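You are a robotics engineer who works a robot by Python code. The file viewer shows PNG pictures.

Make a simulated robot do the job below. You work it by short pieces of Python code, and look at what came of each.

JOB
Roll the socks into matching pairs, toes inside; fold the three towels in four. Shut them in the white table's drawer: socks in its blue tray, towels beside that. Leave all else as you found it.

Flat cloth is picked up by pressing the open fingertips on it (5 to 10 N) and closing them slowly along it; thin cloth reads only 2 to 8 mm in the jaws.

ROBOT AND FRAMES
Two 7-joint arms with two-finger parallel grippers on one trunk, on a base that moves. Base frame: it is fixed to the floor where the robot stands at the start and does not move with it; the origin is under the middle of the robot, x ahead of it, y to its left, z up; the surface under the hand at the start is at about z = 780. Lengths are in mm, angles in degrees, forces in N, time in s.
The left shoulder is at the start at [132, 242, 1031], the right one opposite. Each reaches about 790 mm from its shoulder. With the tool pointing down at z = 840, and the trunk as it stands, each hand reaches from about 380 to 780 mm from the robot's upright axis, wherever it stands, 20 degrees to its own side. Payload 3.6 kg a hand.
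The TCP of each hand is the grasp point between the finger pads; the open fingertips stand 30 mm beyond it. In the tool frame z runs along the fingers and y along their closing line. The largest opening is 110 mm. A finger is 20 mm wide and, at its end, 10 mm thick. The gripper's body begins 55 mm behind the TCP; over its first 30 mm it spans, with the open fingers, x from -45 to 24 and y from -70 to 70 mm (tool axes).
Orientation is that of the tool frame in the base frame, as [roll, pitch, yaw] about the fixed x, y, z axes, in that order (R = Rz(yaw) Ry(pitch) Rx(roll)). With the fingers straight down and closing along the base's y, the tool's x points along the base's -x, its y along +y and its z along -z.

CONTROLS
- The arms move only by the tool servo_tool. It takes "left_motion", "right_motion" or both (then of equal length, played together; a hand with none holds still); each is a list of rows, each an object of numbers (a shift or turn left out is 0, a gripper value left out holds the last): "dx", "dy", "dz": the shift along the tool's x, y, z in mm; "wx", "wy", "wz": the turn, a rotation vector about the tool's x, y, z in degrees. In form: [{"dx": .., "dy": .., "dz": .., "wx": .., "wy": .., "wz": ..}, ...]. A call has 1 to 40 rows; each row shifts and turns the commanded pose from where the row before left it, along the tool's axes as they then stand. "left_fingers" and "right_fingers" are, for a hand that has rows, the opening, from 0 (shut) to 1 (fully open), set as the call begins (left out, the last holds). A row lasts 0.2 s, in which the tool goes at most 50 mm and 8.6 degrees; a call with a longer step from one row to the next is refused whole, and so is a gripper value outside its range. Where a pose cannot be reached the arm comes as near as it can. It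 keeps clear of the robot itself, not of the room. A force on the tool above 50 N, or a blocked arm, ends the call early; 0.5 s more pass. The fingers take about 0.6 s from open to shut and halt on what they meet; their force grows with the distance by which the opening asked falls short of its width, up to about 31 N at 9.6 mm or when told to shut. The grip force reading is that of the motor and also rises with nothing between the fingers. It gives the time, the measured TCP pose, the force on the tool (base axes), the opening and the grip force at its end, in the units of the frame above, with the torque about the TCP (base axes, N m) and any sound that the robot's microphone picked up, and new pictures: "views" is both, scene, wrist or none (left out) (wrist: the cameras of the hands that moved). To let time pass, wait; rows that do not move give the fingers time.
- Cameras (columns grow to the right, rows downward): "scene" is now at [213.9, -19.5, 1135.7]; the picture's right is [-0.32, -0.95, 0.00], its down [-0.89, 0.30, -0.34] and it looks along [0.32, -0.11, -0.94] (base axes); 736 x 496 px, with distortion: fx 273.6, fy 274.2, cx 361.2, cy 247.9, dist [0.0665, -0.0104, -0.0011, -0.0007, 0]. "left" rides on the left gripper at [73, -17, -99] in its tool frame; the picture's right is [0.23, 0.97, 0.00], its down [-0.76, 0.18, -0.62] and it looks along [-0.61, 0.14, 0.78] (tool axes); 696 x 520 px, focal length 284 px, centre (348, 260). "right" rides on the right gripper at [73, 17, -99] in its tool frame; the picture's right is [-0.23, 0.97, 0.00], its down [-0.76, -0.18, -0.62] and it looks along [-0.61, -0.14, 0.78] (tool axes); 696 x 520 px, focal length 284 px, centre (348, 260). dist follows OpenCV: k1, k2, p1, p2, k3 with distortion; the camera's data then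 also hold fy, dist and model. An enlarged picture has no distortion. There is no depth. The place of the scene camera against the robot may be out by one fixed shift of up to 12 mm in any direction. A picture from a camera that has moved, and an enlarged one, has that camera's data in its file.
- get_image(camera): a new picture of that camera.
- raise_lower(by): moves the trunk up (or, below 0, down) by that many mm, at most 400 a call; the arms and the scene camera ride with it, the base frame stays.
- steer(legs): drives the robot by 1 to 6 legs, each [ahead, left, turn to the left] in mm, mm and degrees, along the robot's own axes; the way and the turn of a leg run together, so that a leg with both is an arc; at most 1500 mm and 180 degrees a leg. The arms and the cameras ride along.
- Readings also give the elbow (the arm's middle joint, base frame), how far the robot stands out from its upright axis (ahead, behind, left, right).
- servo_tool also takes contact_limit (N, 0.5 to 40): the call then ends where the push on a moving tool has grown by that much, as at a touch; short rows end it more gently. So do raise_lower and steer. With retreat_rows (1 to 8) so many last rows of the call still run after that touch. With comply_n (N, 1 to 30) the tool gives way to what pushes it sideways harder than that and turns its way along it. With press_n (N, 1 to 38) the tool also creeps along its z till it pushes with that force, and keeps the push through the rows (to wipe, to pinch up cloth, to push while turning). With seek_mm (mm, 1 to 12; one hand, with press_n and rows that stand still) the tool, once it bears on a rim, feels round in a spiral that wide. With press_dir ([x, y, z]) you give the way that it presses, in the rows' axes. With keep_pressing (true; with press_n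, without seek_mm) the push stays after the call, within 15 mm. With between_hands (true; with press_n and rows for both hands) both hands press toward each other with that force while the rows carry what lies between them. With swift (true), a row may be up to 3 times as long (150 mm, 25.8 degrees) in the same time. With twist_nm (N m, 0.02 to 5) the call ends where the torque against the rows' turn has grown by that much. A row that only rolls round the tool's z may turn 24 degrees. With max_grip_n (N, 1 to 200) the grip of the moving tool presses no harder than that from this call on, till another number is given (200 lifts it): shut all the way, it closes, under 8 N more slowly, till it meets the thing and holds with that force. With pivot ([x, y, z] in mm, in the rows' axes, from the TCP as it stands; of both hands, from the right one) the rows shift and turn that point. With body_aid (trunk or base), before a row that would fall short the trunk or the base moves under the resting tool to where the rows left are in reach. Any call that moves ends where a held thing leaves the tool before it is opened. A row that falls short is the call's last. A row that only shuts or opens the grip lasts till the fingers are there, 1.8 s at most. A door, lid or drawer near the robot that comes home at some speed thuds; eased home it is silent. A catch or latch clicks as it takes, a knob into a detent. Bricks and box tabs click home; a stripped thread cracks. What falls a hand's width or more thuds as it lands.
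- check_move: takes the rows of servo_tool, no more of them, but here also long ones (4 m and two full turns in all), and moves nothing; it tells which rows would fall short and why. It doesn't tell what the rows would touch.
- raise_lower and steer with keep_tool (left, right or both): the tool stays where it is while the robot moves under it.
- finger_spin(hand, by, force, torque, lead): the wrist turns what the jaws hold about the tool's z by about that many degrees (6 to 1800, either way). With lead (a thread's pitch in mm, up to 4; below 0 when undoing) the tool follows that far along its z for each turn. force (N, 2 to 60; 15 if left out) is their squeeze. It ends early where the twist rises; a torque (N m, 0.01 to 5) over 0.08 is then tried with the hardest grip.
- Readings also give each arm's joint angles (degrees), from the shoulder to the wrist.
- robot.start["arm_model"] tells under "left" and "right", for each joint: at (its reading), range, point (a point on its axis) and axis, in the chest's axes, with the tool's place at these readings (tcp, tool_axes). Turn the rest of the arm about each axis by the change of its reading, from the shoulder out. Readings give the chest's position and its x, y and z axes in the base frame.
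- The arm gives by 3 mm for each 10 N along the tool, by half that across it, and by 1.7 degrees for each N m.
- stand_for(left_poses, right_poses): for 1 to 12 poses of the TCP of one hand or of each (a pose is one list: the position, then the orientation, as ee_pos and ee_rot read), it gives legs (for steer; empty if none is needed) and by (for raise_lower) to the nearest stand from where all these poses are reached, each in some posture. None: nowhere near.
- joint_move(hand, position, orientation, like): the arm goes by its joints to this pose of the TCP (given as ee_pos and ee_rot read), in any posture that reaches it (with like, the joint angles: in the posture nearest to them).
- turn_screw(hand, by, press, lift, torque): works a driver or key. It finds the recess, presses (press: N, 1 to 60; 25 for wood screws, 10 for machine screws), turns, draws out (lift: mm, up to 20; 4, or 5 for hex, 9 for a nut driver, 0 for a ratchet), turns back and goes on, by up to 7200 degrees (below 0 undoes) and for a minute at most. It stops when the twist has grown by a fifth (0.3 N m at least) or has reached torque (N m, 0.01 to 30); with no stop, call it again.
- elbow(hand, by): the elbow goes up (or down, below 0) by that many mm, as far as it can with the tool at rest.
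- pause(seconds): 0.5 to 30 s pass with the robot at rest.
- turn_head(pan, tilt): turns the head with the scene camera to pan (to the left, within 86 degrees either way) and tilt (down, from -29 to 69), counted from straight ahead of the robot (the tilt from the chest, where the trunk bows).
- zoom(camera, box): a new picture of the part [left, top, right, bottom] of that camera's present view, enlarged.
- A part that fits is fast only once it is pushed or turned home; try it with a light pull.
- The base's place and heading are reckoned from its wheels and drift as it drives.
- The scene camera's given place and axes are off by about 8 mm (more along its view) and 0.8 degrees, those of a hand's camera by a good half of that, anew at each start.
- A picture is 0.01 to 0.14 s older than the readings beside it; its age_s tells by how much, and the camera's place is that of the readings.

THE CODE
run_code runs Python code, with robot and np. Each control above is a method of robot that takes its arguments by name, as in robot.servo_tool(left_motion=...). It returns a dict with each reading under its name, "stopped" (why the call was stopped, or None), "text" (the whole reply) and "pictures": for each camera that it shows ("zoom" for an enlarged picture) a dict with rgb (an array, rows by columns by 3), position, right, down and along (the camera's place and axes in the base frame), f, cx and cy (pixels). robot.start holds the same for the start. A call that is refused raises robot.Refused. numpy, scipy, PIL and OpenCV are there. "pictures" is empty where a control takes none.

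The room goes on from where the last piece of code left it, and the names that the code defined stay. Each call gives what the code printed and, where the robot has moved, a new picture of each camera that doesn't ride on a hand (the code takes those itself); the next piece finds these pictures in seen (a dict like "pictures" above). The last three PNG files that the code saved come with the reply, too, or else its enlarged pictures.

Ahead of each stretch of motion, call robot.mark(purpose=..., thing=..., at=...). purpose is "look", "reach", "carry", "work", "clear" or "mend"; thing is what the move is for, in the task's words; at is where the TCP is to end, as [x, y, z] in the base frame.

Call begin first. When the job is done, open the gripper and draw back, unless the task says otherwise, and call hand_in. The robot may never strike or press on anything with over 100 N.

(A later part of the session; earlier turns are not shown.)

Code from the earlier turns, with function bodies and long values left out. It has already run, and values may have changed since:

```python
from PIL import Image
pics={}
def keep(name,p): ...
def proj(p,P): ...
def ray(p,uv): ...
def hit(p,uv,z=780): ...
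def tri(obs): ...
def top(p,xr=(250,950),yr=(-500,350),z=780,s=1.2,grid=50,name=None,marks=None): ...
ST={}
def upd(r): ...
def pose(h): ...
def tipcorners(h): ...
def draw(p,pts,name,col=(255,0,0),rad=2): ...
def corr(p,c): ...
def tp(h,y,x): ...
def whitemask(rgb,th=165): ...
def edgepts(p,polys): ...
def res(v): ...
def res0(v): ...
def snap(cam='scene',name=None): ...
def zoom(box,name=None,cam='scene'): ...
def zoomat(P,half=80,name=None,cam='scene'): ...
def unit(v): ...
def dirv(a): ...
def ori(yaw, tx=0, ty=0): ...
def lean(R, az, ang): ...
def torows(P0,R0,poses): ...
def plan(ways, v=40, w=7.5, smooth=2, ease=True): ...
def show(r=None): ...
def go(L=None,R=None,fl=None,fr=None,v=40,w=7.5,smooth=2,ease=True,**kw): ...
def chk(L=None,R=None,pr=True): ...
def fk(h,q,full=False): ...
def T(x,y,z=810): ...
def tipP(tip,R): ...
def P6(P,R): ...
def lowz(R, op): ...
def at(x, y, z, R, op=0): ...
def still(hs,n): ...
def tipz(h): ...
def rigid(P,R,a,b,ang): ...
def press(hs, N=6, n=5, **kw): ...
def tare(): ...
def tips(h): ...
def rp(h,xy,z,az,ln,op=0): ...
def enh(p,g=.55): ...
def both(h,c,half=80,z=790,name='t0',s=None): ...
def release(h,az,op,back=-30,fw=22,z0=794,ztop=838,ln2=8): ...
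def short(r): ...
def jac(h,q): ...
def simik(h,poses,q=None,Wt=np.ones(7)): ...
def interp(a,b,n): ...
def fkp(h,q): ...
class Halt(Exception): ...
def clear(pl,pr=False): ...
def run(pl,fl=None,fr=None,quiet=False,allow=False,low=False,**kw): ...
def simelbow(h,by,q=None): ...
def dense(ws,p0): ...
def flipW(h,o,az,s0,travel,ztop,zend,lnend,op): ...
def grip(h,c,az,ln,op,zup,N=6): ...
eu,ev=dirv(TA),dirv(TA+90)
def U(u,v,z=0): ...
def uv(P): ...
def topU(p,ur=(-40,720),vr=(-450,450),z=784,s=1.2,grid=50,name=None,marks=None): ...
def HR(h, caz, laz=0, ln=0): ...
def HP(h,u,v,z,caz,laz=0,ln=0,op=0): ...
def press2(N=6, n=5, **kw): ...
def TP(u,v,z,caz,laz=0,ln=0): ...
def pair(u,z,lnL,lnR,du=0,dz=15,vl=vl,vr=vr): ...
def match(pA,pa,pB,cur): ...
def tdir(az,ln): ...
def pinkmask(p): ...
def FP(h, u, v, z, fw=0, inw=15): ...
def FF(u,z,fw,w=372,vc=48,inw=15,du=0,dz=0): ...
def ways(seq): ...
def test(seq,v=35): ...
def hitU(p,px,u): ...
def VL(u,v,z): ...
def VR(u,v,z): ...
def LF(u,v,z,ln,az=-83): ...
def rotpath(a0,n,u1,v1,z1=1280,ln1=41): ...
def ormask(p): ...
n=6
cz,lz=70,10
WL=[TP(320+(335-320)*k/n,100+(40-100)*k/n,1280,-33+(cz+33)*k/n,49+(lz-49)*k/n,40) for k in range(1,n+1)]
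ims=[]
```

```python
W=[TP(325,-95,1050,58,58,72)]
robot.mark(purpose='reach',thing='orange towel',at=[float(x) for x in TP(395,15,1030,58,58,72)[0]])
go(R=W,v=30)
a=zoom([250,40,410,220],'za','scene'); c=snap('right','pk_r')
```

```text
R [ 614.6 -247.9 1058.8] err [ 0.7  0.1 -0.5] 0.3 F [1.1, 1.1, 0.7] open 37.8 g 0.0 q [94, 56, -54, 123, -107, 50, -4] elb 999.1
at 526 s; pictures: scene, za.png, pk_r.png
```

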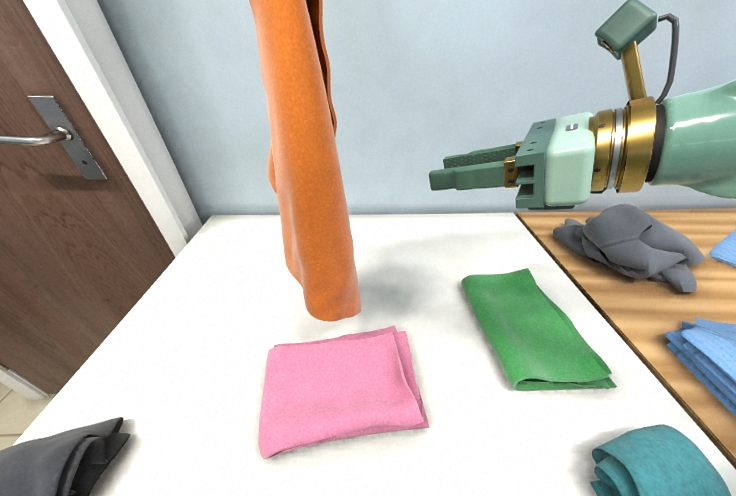

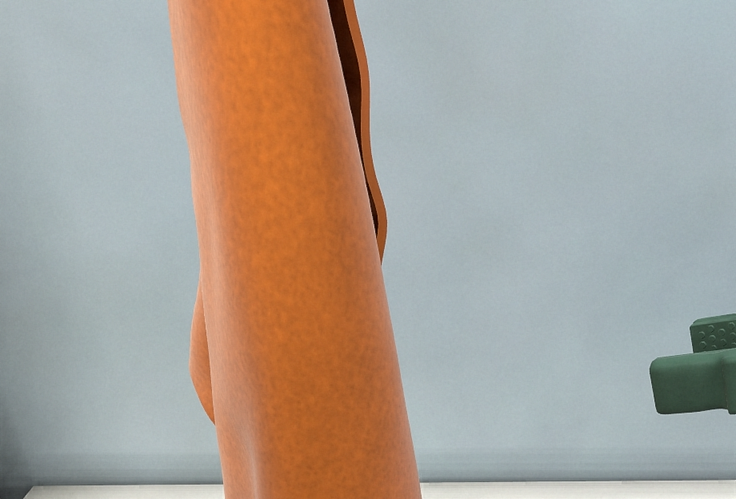

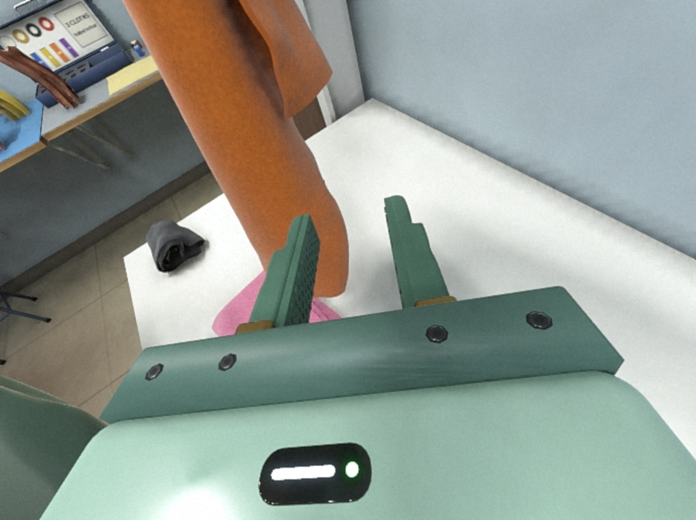

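```python
c=zoom([200,0,400,150],'zc','right'); a=zoom([290,60,380,160],'za','scene')
for t in (200,230,260,290): X=np.array(c['position'])+ray(pics['pk_r'],(285,117))[0]*t; print(np.round(uv(X)),np.round(proj(a,X)),round(np.linalg.norm(X-tips('left'))))
```

```text
[ 338.  -15. 1075.] [545. 432.] 212
[ 346.   11. 1062.] [433. 480.] 220
[ 354.   36. 1049.] [330. 524.] 232
[ 361.   62. 1036.] [235. 564.] 247
at 526 s; pictures: zc.png, za.png
```

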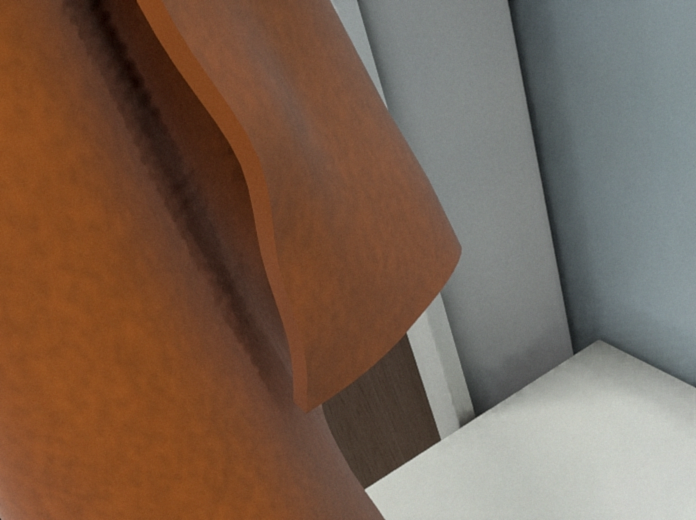

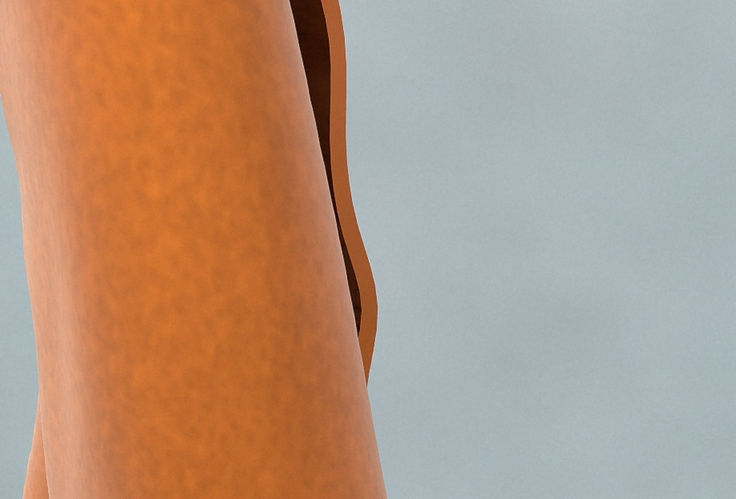

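```python
n=6
WL=[TP(335+(258-335)*k/n,40+(62-40)*k/n,1280,70-110*k/n,10-110*k/n,40) for k in range(1,n+1)]
WR=[TP(325-25*k/n,-95-30*k/n,1050-85*k/n,58+27*k/n,58+27*k/n,72-12*k/n) for k in range(1,n+1)]
pl=plan({'left':WL,'right':WR},20,w=5.2); print(len(pl['left'])); clear(pl,True); r=chk(L=pl['left'],R=pl['right'])
if 'every row' in r['text']:
    robot.mark(purpose='work',thing='orange towel',at=[float(x) for x in WL[-1][0]])
    run(pl)
    ims=[]
    for i in range(4):
        upd(robot.pause(seconds=1.0)); p=snap('scene'); ims.append(p['rgb'][0:360,190:420])
    Image.fromarray(np.hstack(ims)).save('t0.png')
    b=snap('left','pk_l'); c=snap('right','pk_r')
```

```text
23
  sim left elbow min 1214 wrist min 1448 err 0.0 q [146, 17, -67, 45, -104, 146, -36]
  sim right elbow min 981 wrist min 1075 err 0.0 q [89, 56, -56, 107, -79, 72, -61]
every row is in reach
  L [ 599.1  -42.4 1303.2] err [0.7 0.2 0.2] 0.3 F [-0.6, 1.0, -4.2] open 4.2 g 30.5 q [147, 17, -68, 45, -102, 145, -36] elb 1231.0
  R [ 596.6 -276.8  980.2] err [-0.2  0.5  0.2] 0.1 F [0.7, 1.5, 0.7] open 37.8 g 0.1 q [89, 56, -57, 107, -78, 72, -61] elb 982.1
at 536 s; pictures: scene, t0.png, pk_l.png, pk_r.png
```

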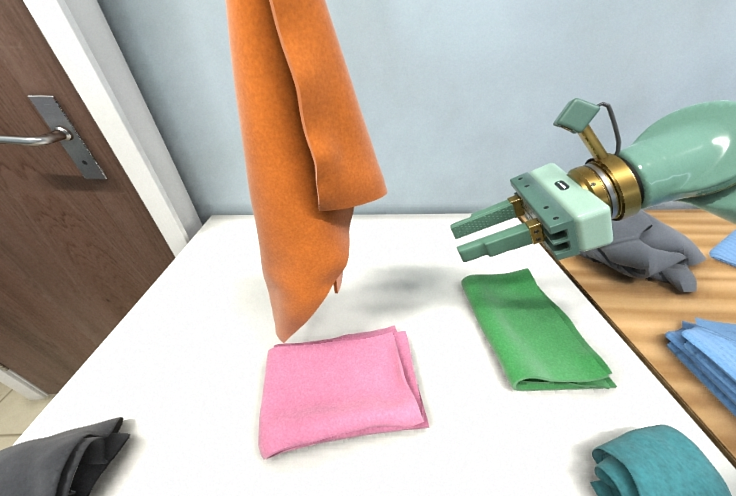

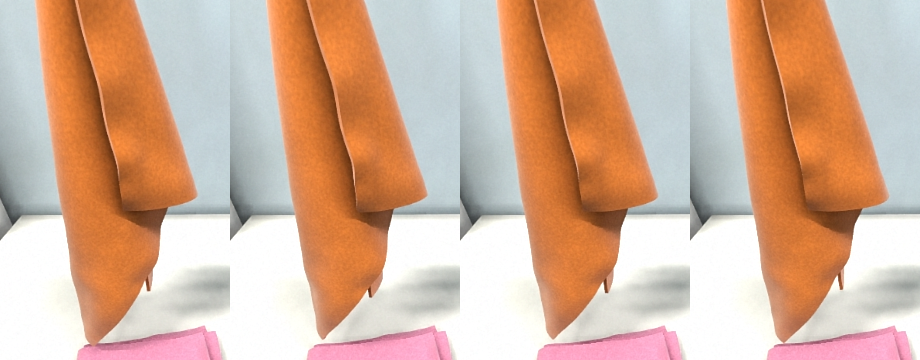

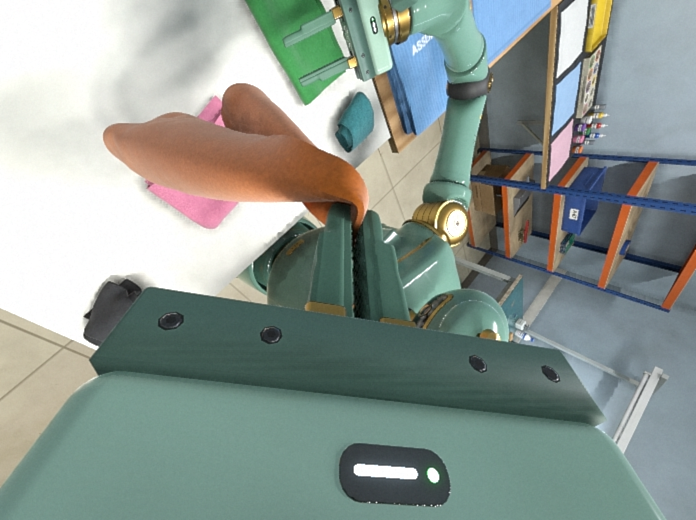

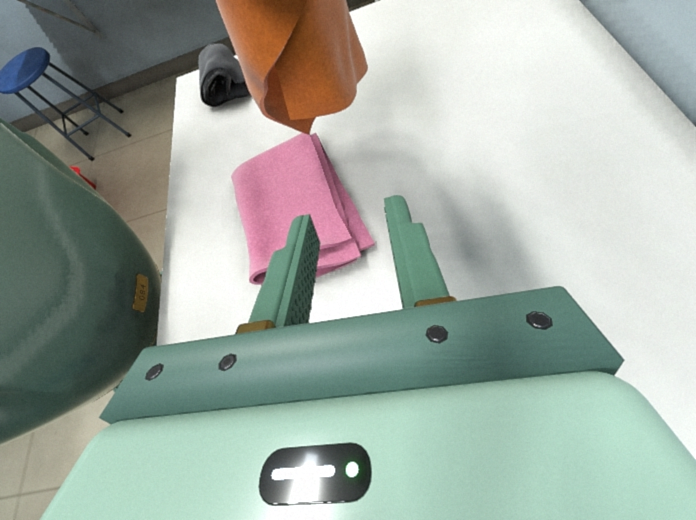

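```python
upd(robot.pause(seconds=2.0))
a=zoom([270,220,400,350],'za','scene'); c=zoom([210,0,400,142],'zc','right')
```

```text
at 540 s; pictures: scene, za.png, zc.png
```

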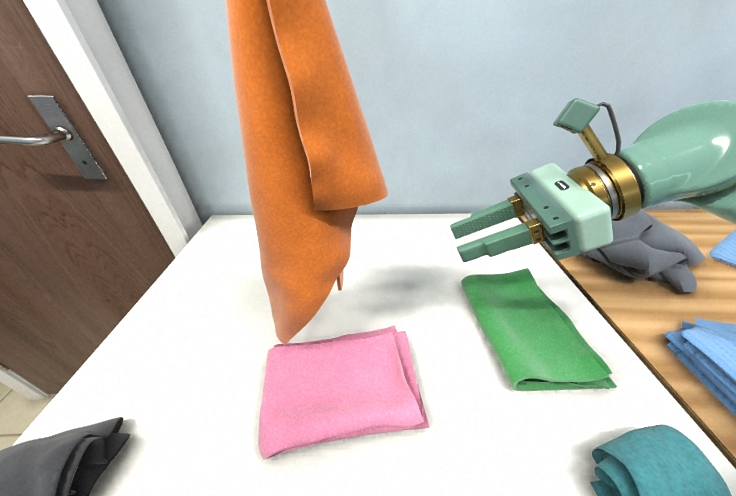

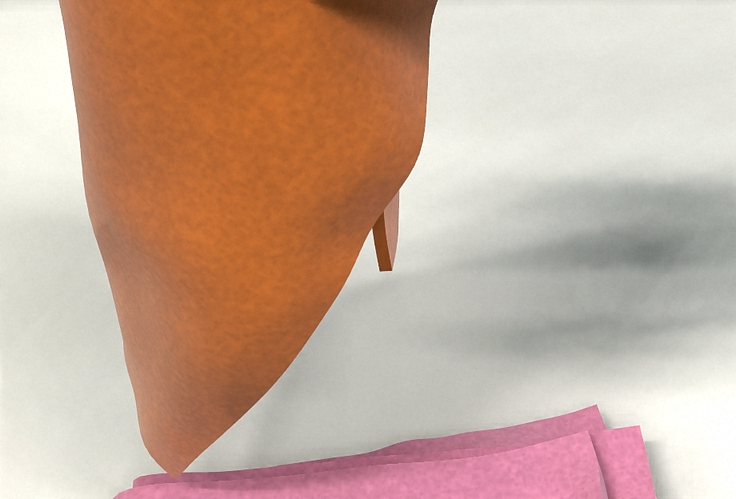

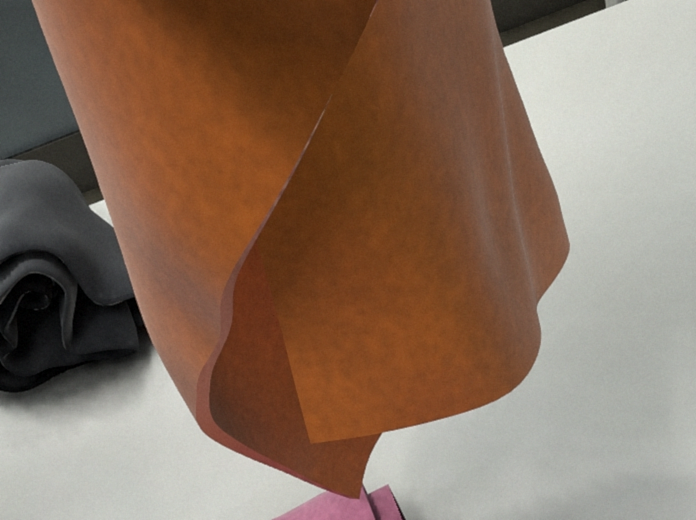

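```python
X,e=tri([(pics['za'],(386,270)),(pics['zc'],(311,443))]); print('Ka',uv(X),e)
for pc in [(380,432),(450,416),(505,398),(538,360)]:
    print('short',match(pics['zc'],pc,pics['za'],[(392,270),(397,240),(399,190),(400,120)]))
for pc in [(295,380),(275,310)]: print('long',match(pics['zc'],pc,pics['za'],[(386,270),(378,230),(372,150),(365,50)]))
ne=[(436,0),(428,60),(425,140),(400,190),(360,250),(300,345),(240,420),(180,475)]
for pc in [(375,0),(320,120),(270,215),(232,280),(220,340),(200,400),(240,455),(355,497)]: print('nearlayer',pc,match(pics['zc'],pc,pics['za'],ne))
```

```text
Ka [267.17808346  24.15780258 915.84787739] [array([-1.3, -1.9]), array([-0.6,  3.3])]
short (np.float64(0.6), array([285. ,  20.9, 915.9]), np.float64(1.18))
short (np.float64(0.3), array([302.6,  21.6, 913.3]), np.float64(1.76))
short (np.float64(1.0), array([316.8,  22.1, 912.9]), np.float64(2.19))
short (np.float64(0.3), array([326.4,  22.2, 919.7]), np.float64(2.62))
long (np.float64(0.8), array([270.4,  25.6, 932.9]), np.float64(1.06))
long (np.float64(0.3), array([272.7,  25.8, 949.8]), np.float64(1.59))
nearlayer (375, 0) (np.float64(47.3), array([ 309.3,    6.7, 1000.2]), np.float64(0.0))
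nearlayer (320, 120) (np.float64(0.3), array([296.5,   6.9, 990.5]), np.float64(0.62))
nearlayer (270, 215) (np.float64(1.1), array([282. ,   8.1, 978.4]), np.float64(1.44))
nearlayer (232, 280) (np.float64(0.2), array([270. ,   9. , 969.1]), np.float64(2.05))
nearlayer (220, 340) (np.float64(0.6), array([259.9,  20.2, 951.3]), np.float64(3.28))
nearlayer (200, 400) (np.float64(0.3), array([243.9,  40.1, 925.5]), np.float64(4.54))
nearlayer (240, 455) (np.float64(0.5), array([240.4,  61.9, 890.1]), np.float64(5.48))
nearlayer (355, 497) (np.float64(0.4), array([264.3,  72.8, 853.5]), np.float64(5.59))
at 540 s; pictures: none, as the robot has not moved
```

```python
az,ln=14,86
tg=np.array([288,27,920.]); pre=tg-62*tdir(az,ln)
W=[TP(240,-70,938,48,48,74),TP(*(pre+np.array([-12,-14,2])),az+8,az+8,ln-2),TP(*pre,az,az,ln)]
pl=plan({'right':W+[TP(*tg,az,az,ln)]},30); ok=clear(pl,True); r=chk(R=pl['right'])
o_=simik('right',pl['right']); print([np.round(uv(x)) for x in o_[-1][1]])
```

```text
sim right elbow min 721 wrist min 854 err 139.9 q [-2, -23, -28, 127, -164, 25, -56]
right hand would fall short: row 6, 7, 8, 9, 10, 11 (row 6: joint 4 at its end (1 is at the shoulder); short by 16.0 mm and 6.0 degrees; another posture of the arm reaches the last pose; with body_aid the robot looks for a place from which the rows are in reach)
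[array([-113., -184., 1031.]), array([-113., -252., 1031.]), array([-143., -215.,  951.]), array([-188., -118.,  758.]), array([-96., -92., 774.]), array([ 81., -71., 854.]), array([131., -49., 865.])]
at 540 s; pictures: scene
```

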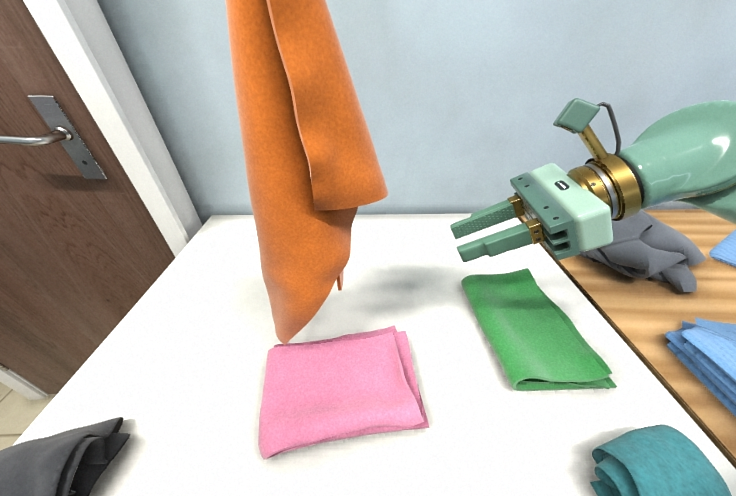

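```python
n=4
WL=[TP(258+(275-258)*k/n,62+(35-62)*k/n,1280+35*k/n,-40+58*k/n,-100+58*k/n,40) for k in range(1,n+1)]
az,ln=72,86
Kp=np.array([312,23,951.]); pre=Kp-85*tdir(az,ln)+[0,0,4]
WR=[TP(*(np.array([300,-125,965])+(pre-[300,-125,965])*k/n),85+(az-85)*k/n,85+(az-85)*k/n,60+(ln-60)*k/n) for k in range(1,n+1)]
pl=plan({'left':WL,'right':WR},20,w=4.6); print(len(pl['left'])); ok=clear(pl,True); r=chk(L=pl['left'],R=pl['right'])
pl2=plan({'right':WR+[TP(*(Kp+22*tdir(az,ln)),az,az,ln)]},20); ok2=clear(pl2,True)
if 'every row' in r['text'] and ok and ok2:
    robot.mark(purpose='work',thing='orange towel',at=[float(x) for x in WL[-1][0]])
    run(pl,fr=30)
    upd(robot.pause(seconds=4.0))
    a=zoom([260,170,440,292],'za','scene'); c=zoom([200,0,500,224],'zc','right')
```

```text
14
  sim left elbow min 1227 wrist min 1450 err 0.0 q [153, 16, -63, 62, -121, 128, 35]
  sim right elbow min 912 wrist min 976 err 0.0 q [67, 54, -51, 123, -78, 26, -41]
every row is in reach
  sim right elbow min 905 wrist min 965 err 0.0 q [77, 37, -65, 113, -105, 21, -17]
  L [ 592.   -75.3 1337.5] err [-0.4 -0.1 -0.5] 0.3 F [-0.8, 1.1, -4.6] open 4.2 g 30.9 q [152, 16, -62, 63, -123, 129, 34] elb 1255.1
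  R [ 586.4 -209.9  962.1] err [ 0.   0.1 -0.9] 0.3 F [1.1, 1.1, 0.3] open 29.8 g 0.1 q [66, 54, -51, 124, -79, 26, -41] elb 911.0
at 547 s; pictures: scene, za.png, zc.png
```

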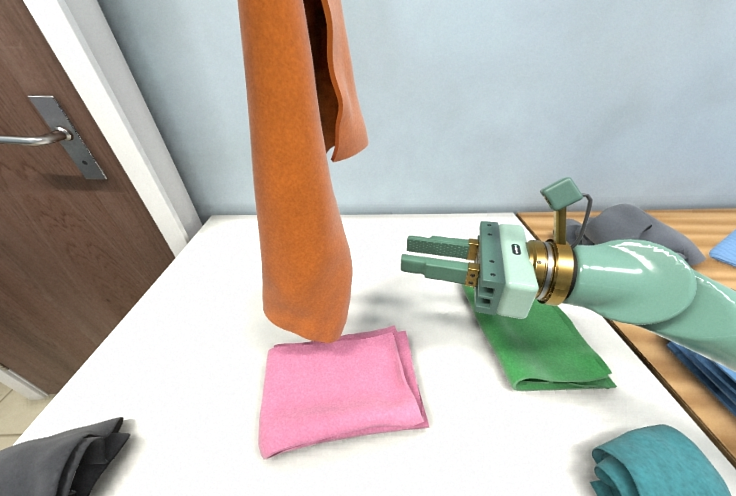

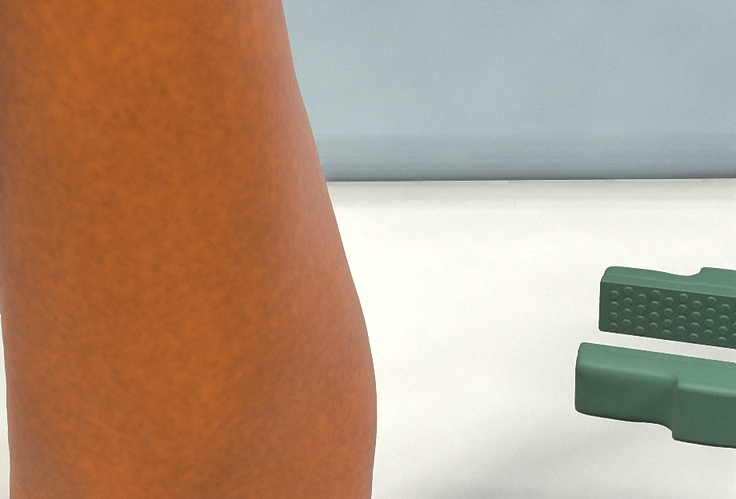

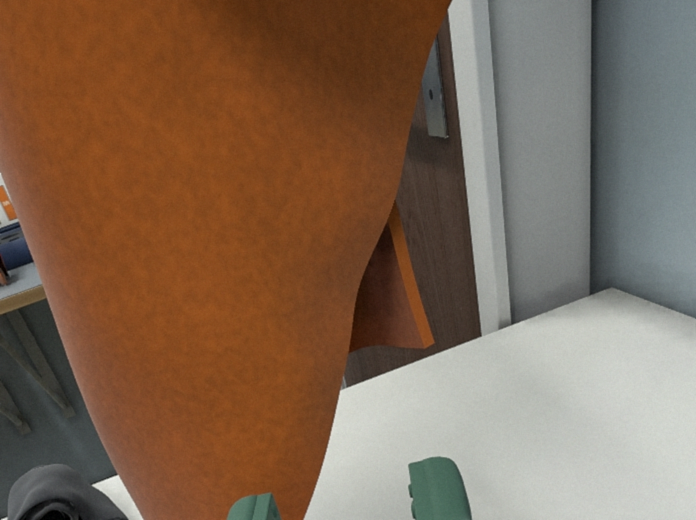

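```python
ims=[]
for i in range(4):
    upd(robot.pause(seconds=0.7)); q=snap('right'); ims.append(q['rgb'][0:260,250:480])
Image.fromarray(np.hstack(ims)).save('t0.png')
c=zoom([250,0,550,224],'zc','right'); b=zoom([60,40,400,294],'zb','left')
```

```text
at 550 s; pictures: scene, t0.png, zc.png, zb.png
```

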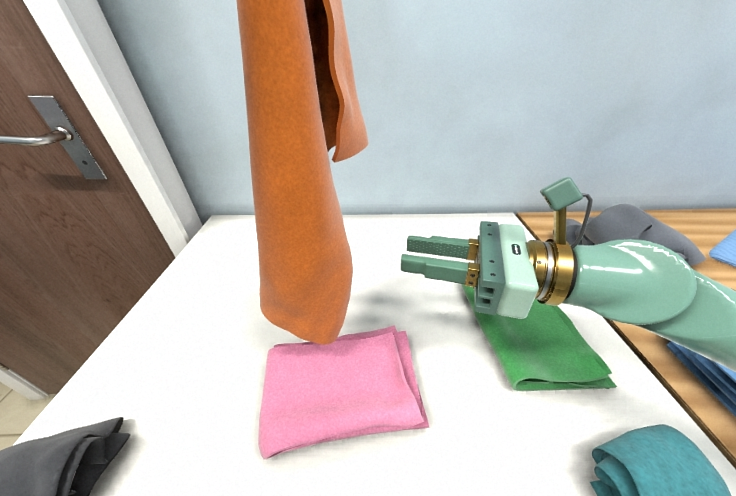

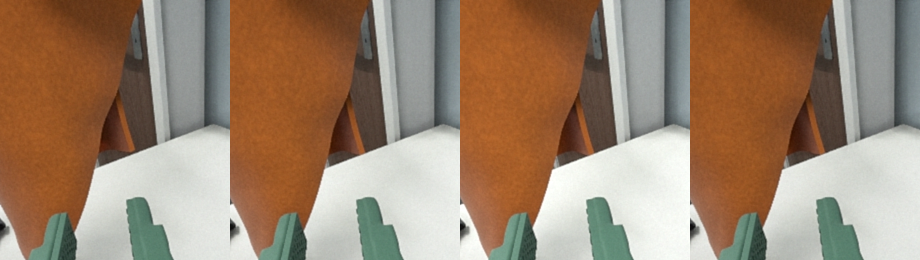

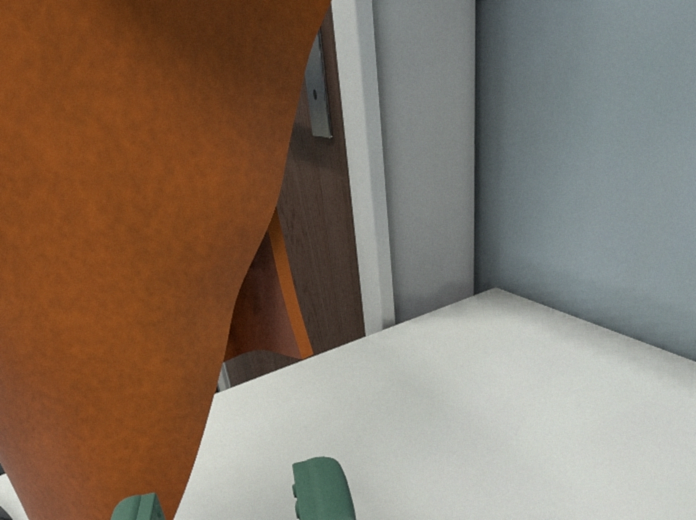

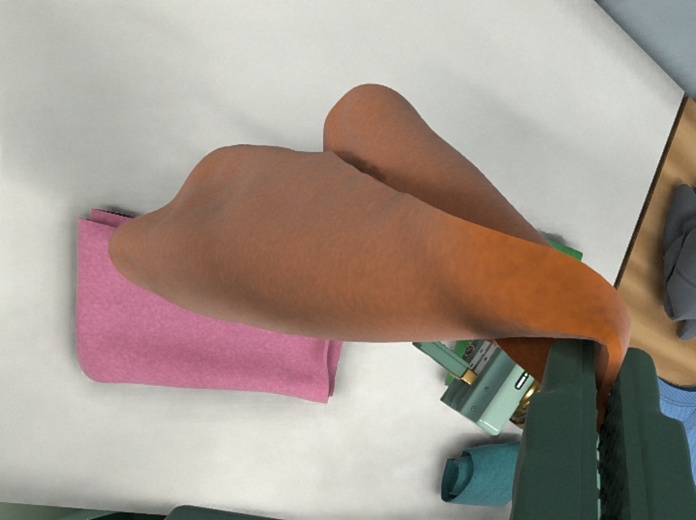

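```python
zc=pics['zc']
for z in (945,951,957): print(z,np.round(uv(hit(zc,(307,357),z))),np.round(uv(hit(zc,(250,351),z-1))),np.round(uv(hit(zc,(226,360),z-2))))
print('axis',np.round(uv(tips('left'))),'cam',np.round(uv(zc['position'])))
p=snap('scene')
sil=[(326,152),(332,185),(340,215),(347,240),(352,270),(350,300),(345,325),(335,342)]
for pc in [(330,0),(305,80),(277,205),(240,290),(224,360),(205,430),(178,510)]: print(pc,match(zc,pc,p,sil))
```

```text
945 [349.  47. 945.] [335.  74. 944.] [325.  77. 943.]
951 [343.  34. 951.] [331.  59. 950.] [322.  62. 949.]
957 [338.  21. 957.] [327.  44. 956.] [318.  47. 955.]
axis [ 274.   35. 1315.] cam [ 263. -181. 1047.]
(330, 0) (np.float64(1.4), array([ 366.7,   37.2, 1041. ]), np.float64(0.47))
(305, 80) (np.float64(1.6), array([ 355.7,   34.3, 1026.7]), np.float64(0.88))
(277, 205) (np.float64(0.5), array([ 338.9,   26.8, 1001. ]), np.float64(1.67))
(240, 290) (np.float64(1.1), array([320.8,  20.2, 984.4]), np.float64(2.31))
(224, 360) (np.float64(0.4), array([309.5,  14.8, 968.1]), np.float64(2.93))
(205, 430) (np.float64(0.7), array([297.2,  11.2, 950.4]), np.float64(3.49))
(178, 510) (np.float64(0.7), array([280.4,   8.5, 928.2]), np.float64(4.19))
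at 550 s; pictures: none, as the robot has not moved
```

```python
zc0=pics['zc']
az,ln=102,84
Kp=np.array([343,34,951.]); pre=Kp-48*tdir(az,ln)+[0,0,5]
W=[TP(*(pre+np.array([-14,-26,2])),az-10,az-10,ln),TP(*pre,az,az,ln)]
pl=plan({'right':W+[TP(*(Kp+25*tdir(az,ln)),az,az,ln)]},25); ok=clear(pl,True); r=chk(R=pl['right'])
if ok and 'every row' in r['text']:
    robot.mark(purpose='reach',thing='orange towel',at=[float(x) for x in TP(*(Kp+22*tdir(az,ln)),az,az,ln)[0]])
    go(R=W,v=25)
    c=zoom([200,30,500,254],'zc','right'); a=zoom([280,180,440,288],'za','scene')
```

```text
sim right elbow min 899 wrist min 971 err 0.0 q [82, 20, -56, 76, -67, 72, -89]
every row is in reach
  R [ 675.3 -179.1  964.2] err [0.3 0.6 0. ] 0.4 F [0.7, 1.3, -0.3] open 29.8 g 0.1 q [83, 27, -54, 74, -66, 82, -95] elb 924.1
at 552 s; pictures: scene, zc.png, za.png
```

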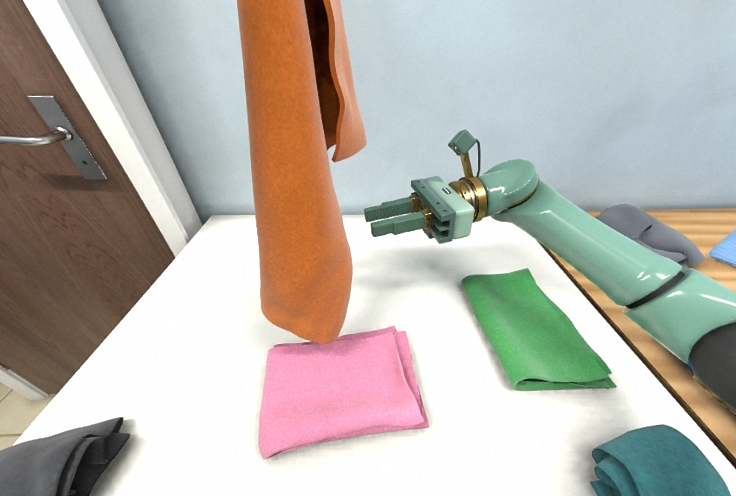

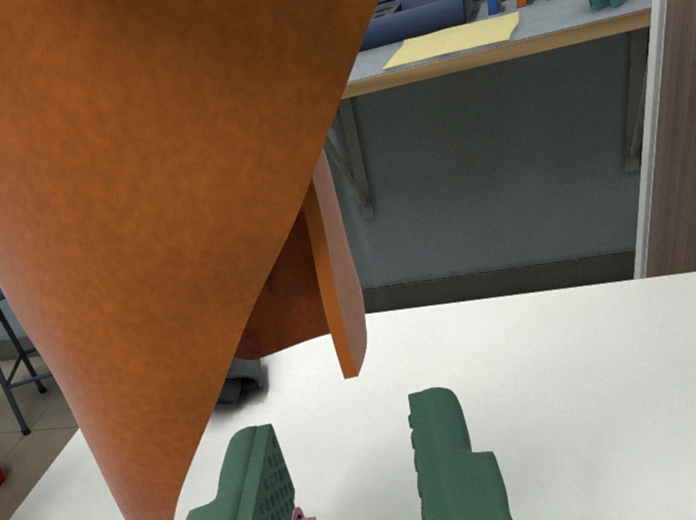

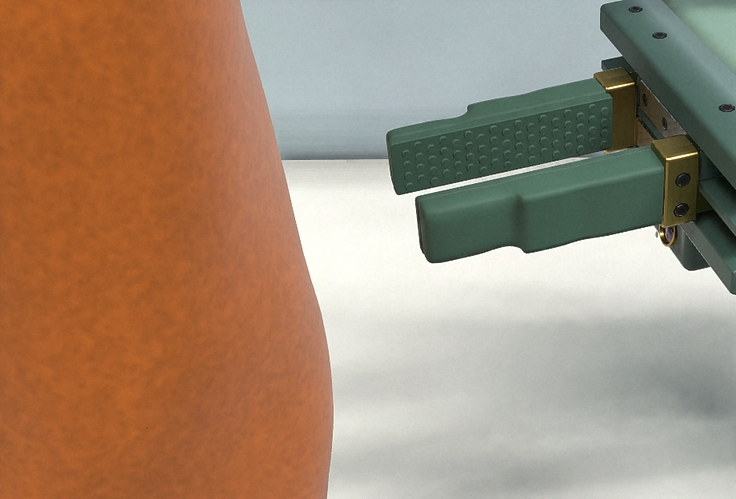

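```python
X,e=tri([(zc0,(307,357)),(pics['zc'],(351,377))]); P,R=pose('right'); t=R.inv().apply(X-P); print('Ka',uv(X),e,t)
dz=float(np.clip(t[2]-30+23,50,85)); dx=float(np.clip(t[0]+8,-8,8)); dy=float(np.clip(t[1]+1,-6,6))
go(R=[(P+R.apply([dx*.8,dy*.8,dz/2]),R),(P+R.apply([dx,dy,dz]),R)],v=20)
c=zoom([220,100,480,294],'zc','right')
```

```text
Ka [342.72910732  32.71171069 952.28502914] [array([-1. , -1.7]), array([0.7, 2.3])] [-3.93031041 -0.28487129 76.6232395 ]
  R [ 671.7 -109.5  960.4] err [-0.5 -0.  -0.6] 0.1 F [0.8, 1.0, -0.3] open 29.8 g 0.1 q [82, 20, -55, 76, -68, 73, -88] elb 914.8
at 553 s; pictures: scene, zc.png
```

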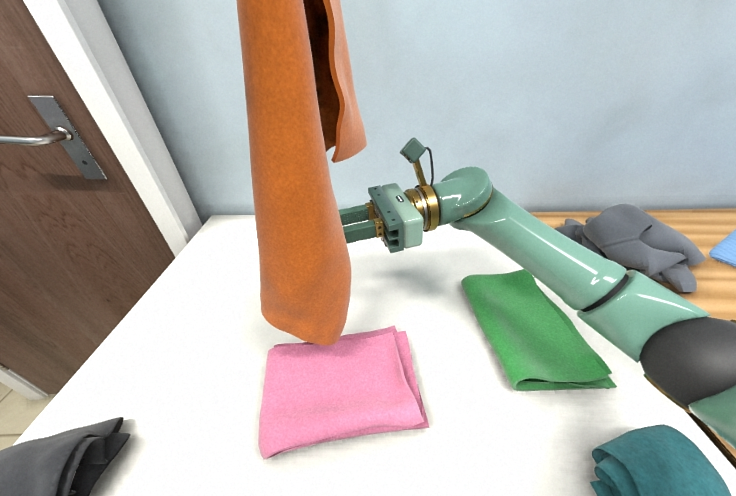

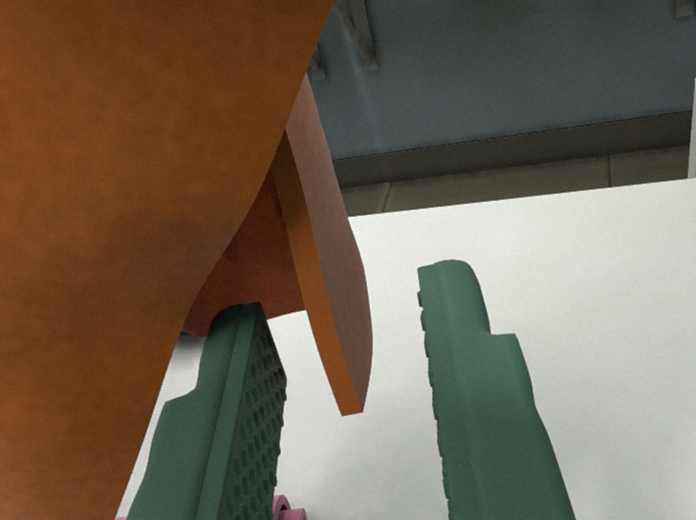

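```python
run(still(['right'],2),fr=0,max_grip_n=25)
assert ST['right_opening']>1.5
vc=165
m1=(TP(290,110,1300,-15,-50,37),TP(338,-10,1010,98,95,68))
m2=(TP(312,240,1235,-55,-45,28),FP('right',335,-25,1075,10,38))
seq=[m1,m2,FF(335,1128,14,w=352,vc=vc,inw=8)]
pl=test(seq,30)
print([round(np.linalg.norm(a[0]+a[1].apply([0,0,30])-b[0]-b[1].apply([0,0,30]))) for a,b in zip(pl['left'],pl['right'])])
```

```text
R [ 672.2 -109.2  960.6] err [0.5 0.3 0.2] 0.1 F [0.8, 1.1, -0.3] open 3.0 g 22.8 q [82, 20, -55, 76, -68, 73, -88] elb 915.0
  sim left elbow min 1183 wrist min 1339 err 0.0 q [152, 49, -100, 72, -116, 132, -114]
  sim right elbow min 922 wrist min 994 err 0.0 q [147, 7, -93, 62, -103, 117, -72]
every row is in reach
[355, 340, 328, 320, 312, 305, 299, 298, 301, 306, 309, 313, 319, 330, 344, 352]
at 555 s; pictures: scene
```

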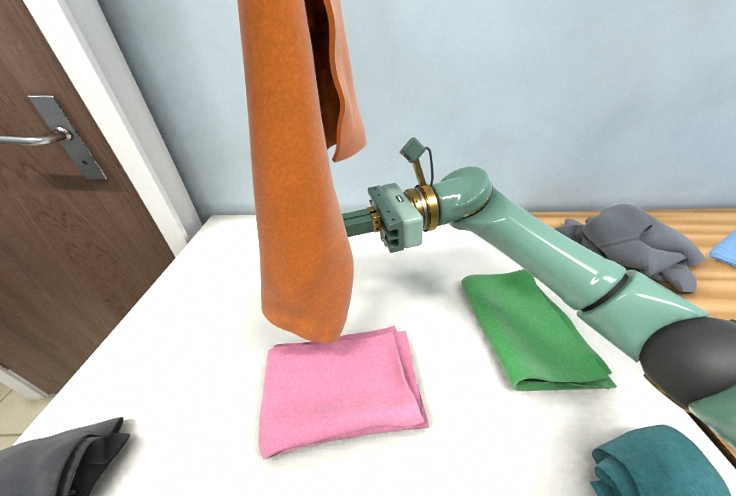

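```python
p=snap('scene'); print([np.round(uv(hit(p,px,0))) for px in [(2,369),(46,394)]])
o_=simik('left',pl['left']); print('elbow',np.round(uv(o_[-1][1][3])),'wrist',np.round(uv(o_[-1][1][5])),max(uv(x[1][3])[1] for x in o_))
for vv in (900,1000,1100): 
    d=ray(p,(45,137))[0]; o=np.asarray(p['position']); t=(vv-uv(o)[1])/(d@ev); print(np.round(uv(o+d*t)))
```

```text
[array([ 689., 1555.,    0.]), array([ 577., 1279.,    0.])]
elbow [  52.  450. 1183.] wrist [ 282.  372. 1339.] 450.06879737377596
[865. 900. 922.]
[ 958. 1000.  893.]
[1051. 1100.  865.]
at 555 s; pictures: none, as the robot has not moved
```

```python
robot.mark(purpose='work',thing='orange towel',at=[float(x) for x in seq[-1][0][0]])
go(**ways(seq),v=28)
upd(robot.pause(seconds=1.0))
b=snap('left','pk_l'); c=snap('right','pk_r')
```

```text
L [ 707.4  208.9 1156.8] err [ 0.7  1.6 -0. ] 0.3 F [-1.3, 0.6, -3.7] open 4.2 g 31.3 q [153, 49, -102, 71, -115, 132, -114] elb 1184.9
  R [ 647.7 -148.5 1157.2] err [-0.7 -0.2  0.4] 0.2 F [0.3, 0.7, 0.6] open 3.0 g 23.3 q [148, 7, -92, 63, -103, 117, -71] elb 1229.1
at 561 s; pictures: scene, pk_l.png, pk_r.png
```

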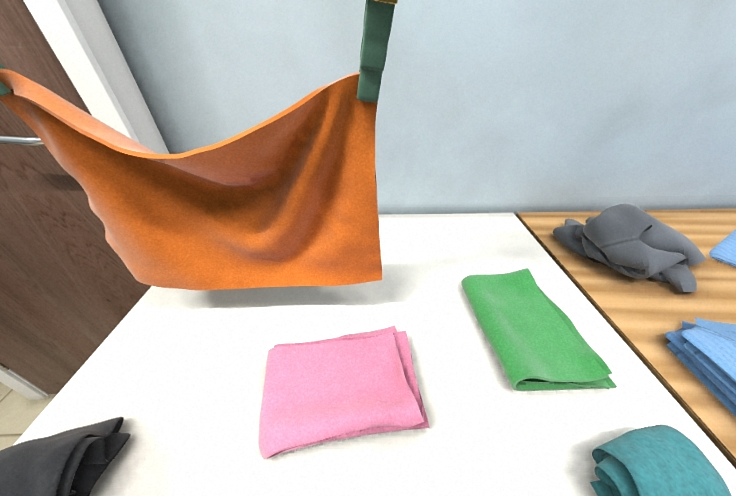

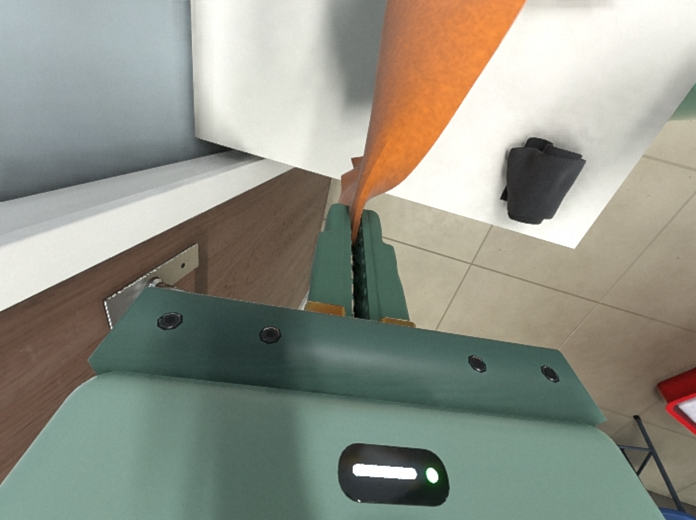

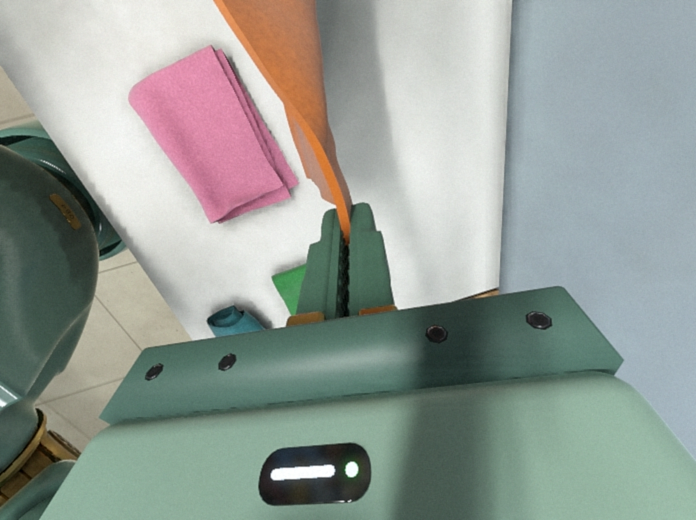

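```python
p=snap('scene','pk_s')
hs_=[(358,74),(335,82),(300,101),(260,126),(220,144),(190,153),(165,157),(140,154),(110,146),(80,131),(50,112),(20,95)]
pts=[]
for pc in [(345,225),(335,190),(315,150),(292,108),(262,62),(235,25),(218,0)]:
    m_=match(c,pc,p,hs_); print(m_); pts.append(m_[1])
for pb in [(357,222),(372,195),(400,182),(440,135),(480,75),(524,0)]: print('L',match(b,pb,p,hs_))
print(uv(tips('left')),uv(tips('right')))
print([[np.round(hitU(p,px,u)) for u in (330,345,360)] for px in [(382,278),(250,288),(140,283)]])
```

```text
(np.float64(0.6), array([ 329. ,   -2.7, 1145.5]), np.float64(0.03))
(np.float64(0.0), array([ 329.1,   13. , 1141.2]), np.float64(0.74))
(np.float64(0.2), array([ 325.6,   30.9, 1134.7]), np.float64(1.35))
(np.float64(0.5), array([ 321.4,   48.9, 1127.2]), np.float64(1.87))
(np.float64(1.0), array([ 315.2,   67.9, 1118.6]), np.float64(2.36))
(np.float64(0.6), array([ 309.1,   83.4, 1111.2]), np.float64(2.76))
(np.float64(1.5), array([ 305.4,   94. , 1106. ]), np.float64(3.03))
L (np.float64(31.5), array([ 336.5,  338.4, 1123.2]), np.float64(11.0))
L (np.float64(13.0), array([ 329.8,  325.1, 1123.8]), np.float64(11.0))
L (np.float64(16.0), array([ 318.7,  314.1, 1125.9]), np.float64(11.0))
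L (np.float64(0.1), array([ 305.8,  292.4, 1125.4]), np.float64(10.79))
L (np.float64(0.0), array([ 297.1,  266.2, 1111.8]), np.float64(9.65))
L (np.float64(0.1), array([ 288.7,  234.6, 1094.3]), np.float64(8.24))
[ 335.04153279  342.32643227 1128.16619381] [ 334.38586269  -11.17406541 1128.10542244]
[[array([330., -36., 875.]), array([345., -37., 860.]), array([360., -39., 845.])], [array([330., 177., 854.]), array([345., 186., 838.]), array([360., 195., 823.])], [array([330., 341., 868.]), array([345., 358., 853.]), array([360., 375., 838.])]]
at 564 s; pictures: pk_s.png
```

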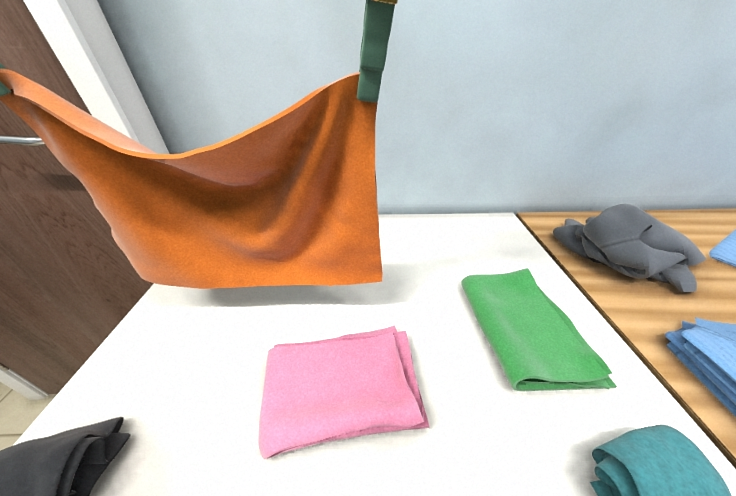

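```python
kw=dict(w=380,inw=6,vc=172)
go(**ways([FF(300,1112,12,**kw)]),v=12)
upd(robot.pause(seconds=0.8))
b=snap('left','pk_l'); c=snap('right','pk_r'); p=snap('scene')
```

```text
L [ 676.3  232.8 1140.7] err [-0.1  0.3 -0.5] 0.3 F [-1.2, 0.9, -4.1] open 4.2 g 31.2 q [156, 56, -104, 81, -117, 135, -113] elb 1172.9
  R [ 613.3 -147.9 1141.1] err [-0.6  0.8 -0.1] 0.3 F [0.4, 0.9, 0.6] open 3.0 g 23.3 q [148, 11, -91, 74, -102, 118, -64] elb 1230.2
at 567 s; pictures: scene, pk_l.png, pk_r.png
```

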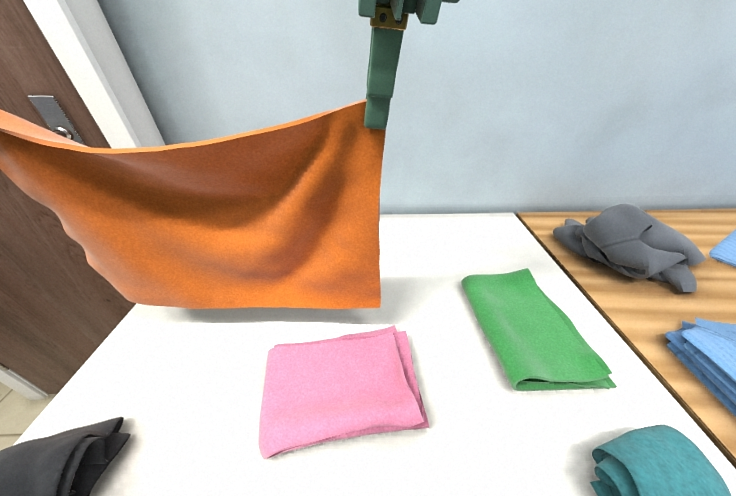

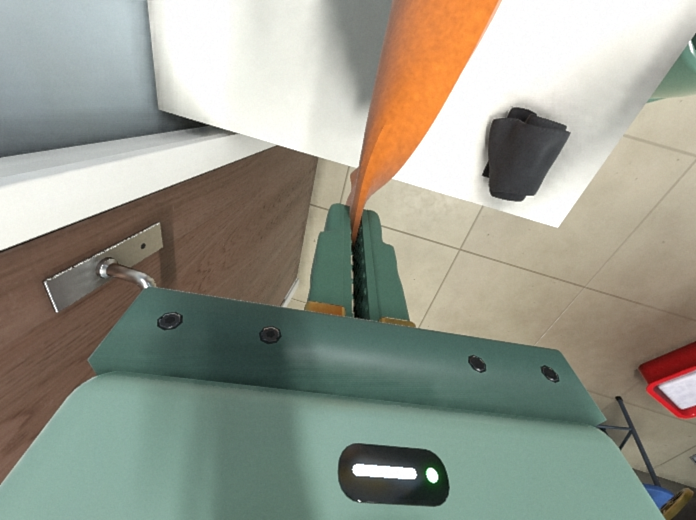

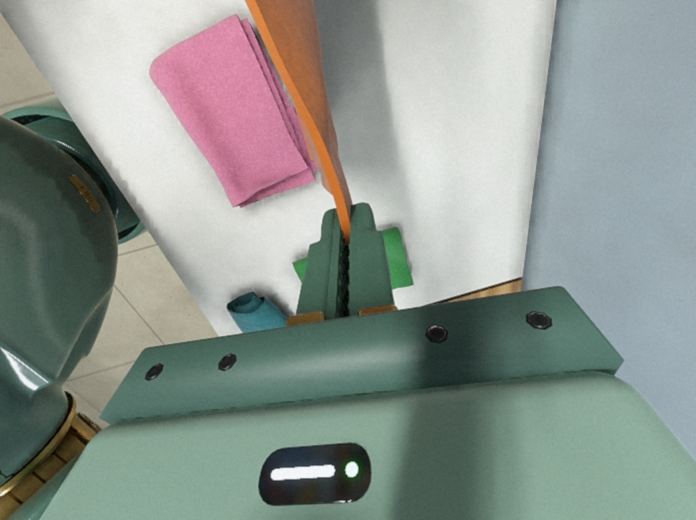

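```python
hs_=[(366,102),(335,110),(300,121),(260,131),(220,140),(180,146),(140,150),(100,151),(60,147),(30,140),(0,130)]
pts=[]
for pc in [(346,228),(335,190),(315,150),(292,100),(270,50),(252,0)]:
    m_=match(c,pc,p,hs_); print(m_); pts.append(m_[1])
for pb in [(385,182),(415,150),(455,80),(500,0)]: print('L',match(b,pb,p,hs_))
print([[np.round(hitU(p,px,u)) for u in (295,305,315)] for px in [(380,307),(250,308),(135,302)]])
z_=zoom([290,140,420,260],'zb','left'); z2=zoom([270,130,400,250],'zc','right')
```

```text
(np.float64(0.5), array([ 295. ,  -10.5, 1128.9]), np.float64(0.0))
(np.float64(0.1), array([ 294.9,    7.4, 1125.1]), np.float64(0.64))
(np.float64(0.2), array([ 291.2,   25.3, 1121.5]), np.float64(1.25))
(np.float64(1.0), array([ 287.9,   45.5, 1116.5]), np.float64(1.88))
(np.float64(0.6), array([ 285.4,   62.9, 1113. ]), np.float64(2.37))
(np.float64(0.1), array([ 284.5,   78.7, 1109.6]), np.float64(2.8))
L (np.float64(36.9), array([ 294.3,  334.9, 1101.5]), np.float64(10.0))
L (np.float64(26.6), array([ 283.4,  317.8, 1104.4]), np.float64(10.0))
L (np.float64(0.0), array([ 273.3,  291.3, 1105.2]), np.float64(9.67))
L (np.float64(0.3), array([ 267.3,  263.1, 1099.3]), np.float64(8.51))
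[[array([295., -32., 847.]), array([305., -33., 835.]), array([315., -34., 823.])], [array([295., 168., 847.]), array([305., 174., 835.]), array([315., 181., 823.])], [array([295., 328., 865.]), array([305., 340., 853.]), array([315., 352., 842.])]]
at 568 s; pictures: zb.png, zc.png
```

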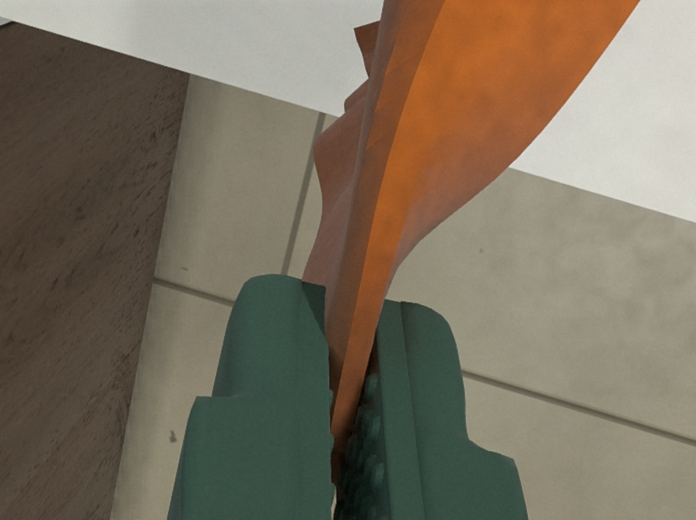

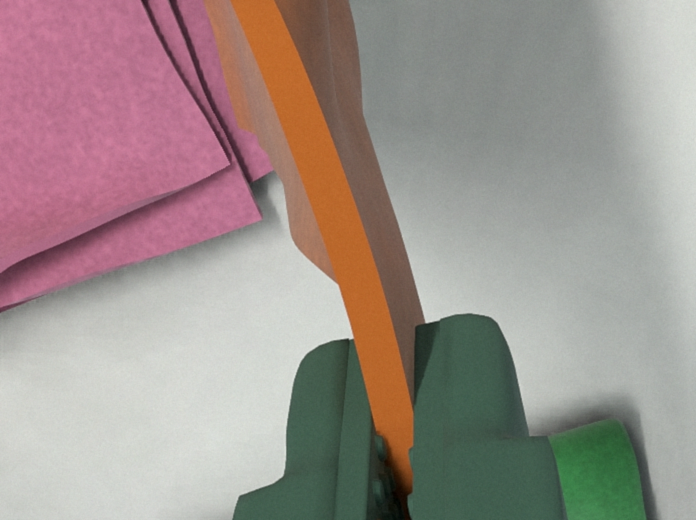

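```python
kw=dict(w=387,inw=6,vc=172)
seq=[FF(304,1060,10,**kw),FF(335,1026,8,**kw),FF(372,998,8,**kw)]
pl=test(seq+[FF(404,972,10,**kw),FF(464,925,12,**kw)],22)
robot.mark(purpose='work',thing='orange towel',at=[float(x) for x in FF(464,925,12,**kw)[0][0]])
go(**ways(seq),v=[18,18,20])
a=zoom([120,240,400,340],'za','scene')
```

```text
sim left elbow min 1094 wrist min 1139 err 0.0 q [123, 41, -98, 52, -111, 103, -112]
  sim right elbow min 1106 wrist min 1139 err 0.0 q [123, -1, -99, 42, -107, 99, -78]
every row is in reach
  L [ 750.   224.5 1026.9] err [-0.   0.5 -0.6] 0.4 F [-1.1, 1.1, -3.8] open 4.2 g 31.4 q [137, 53, -102, 74, -114, 118, -108] elb 1128.9
  R [ 686.2 -165.2 1026.9] err [-0.2 -1.1 -0.6] 0.3 F [0.3, 1.1, 0.5] open 3.0 g 22.6 q [134, 9, -96, 68, -104, 108, -67] elb 1163.0
at 571 s; pictures: scene, za.png
```

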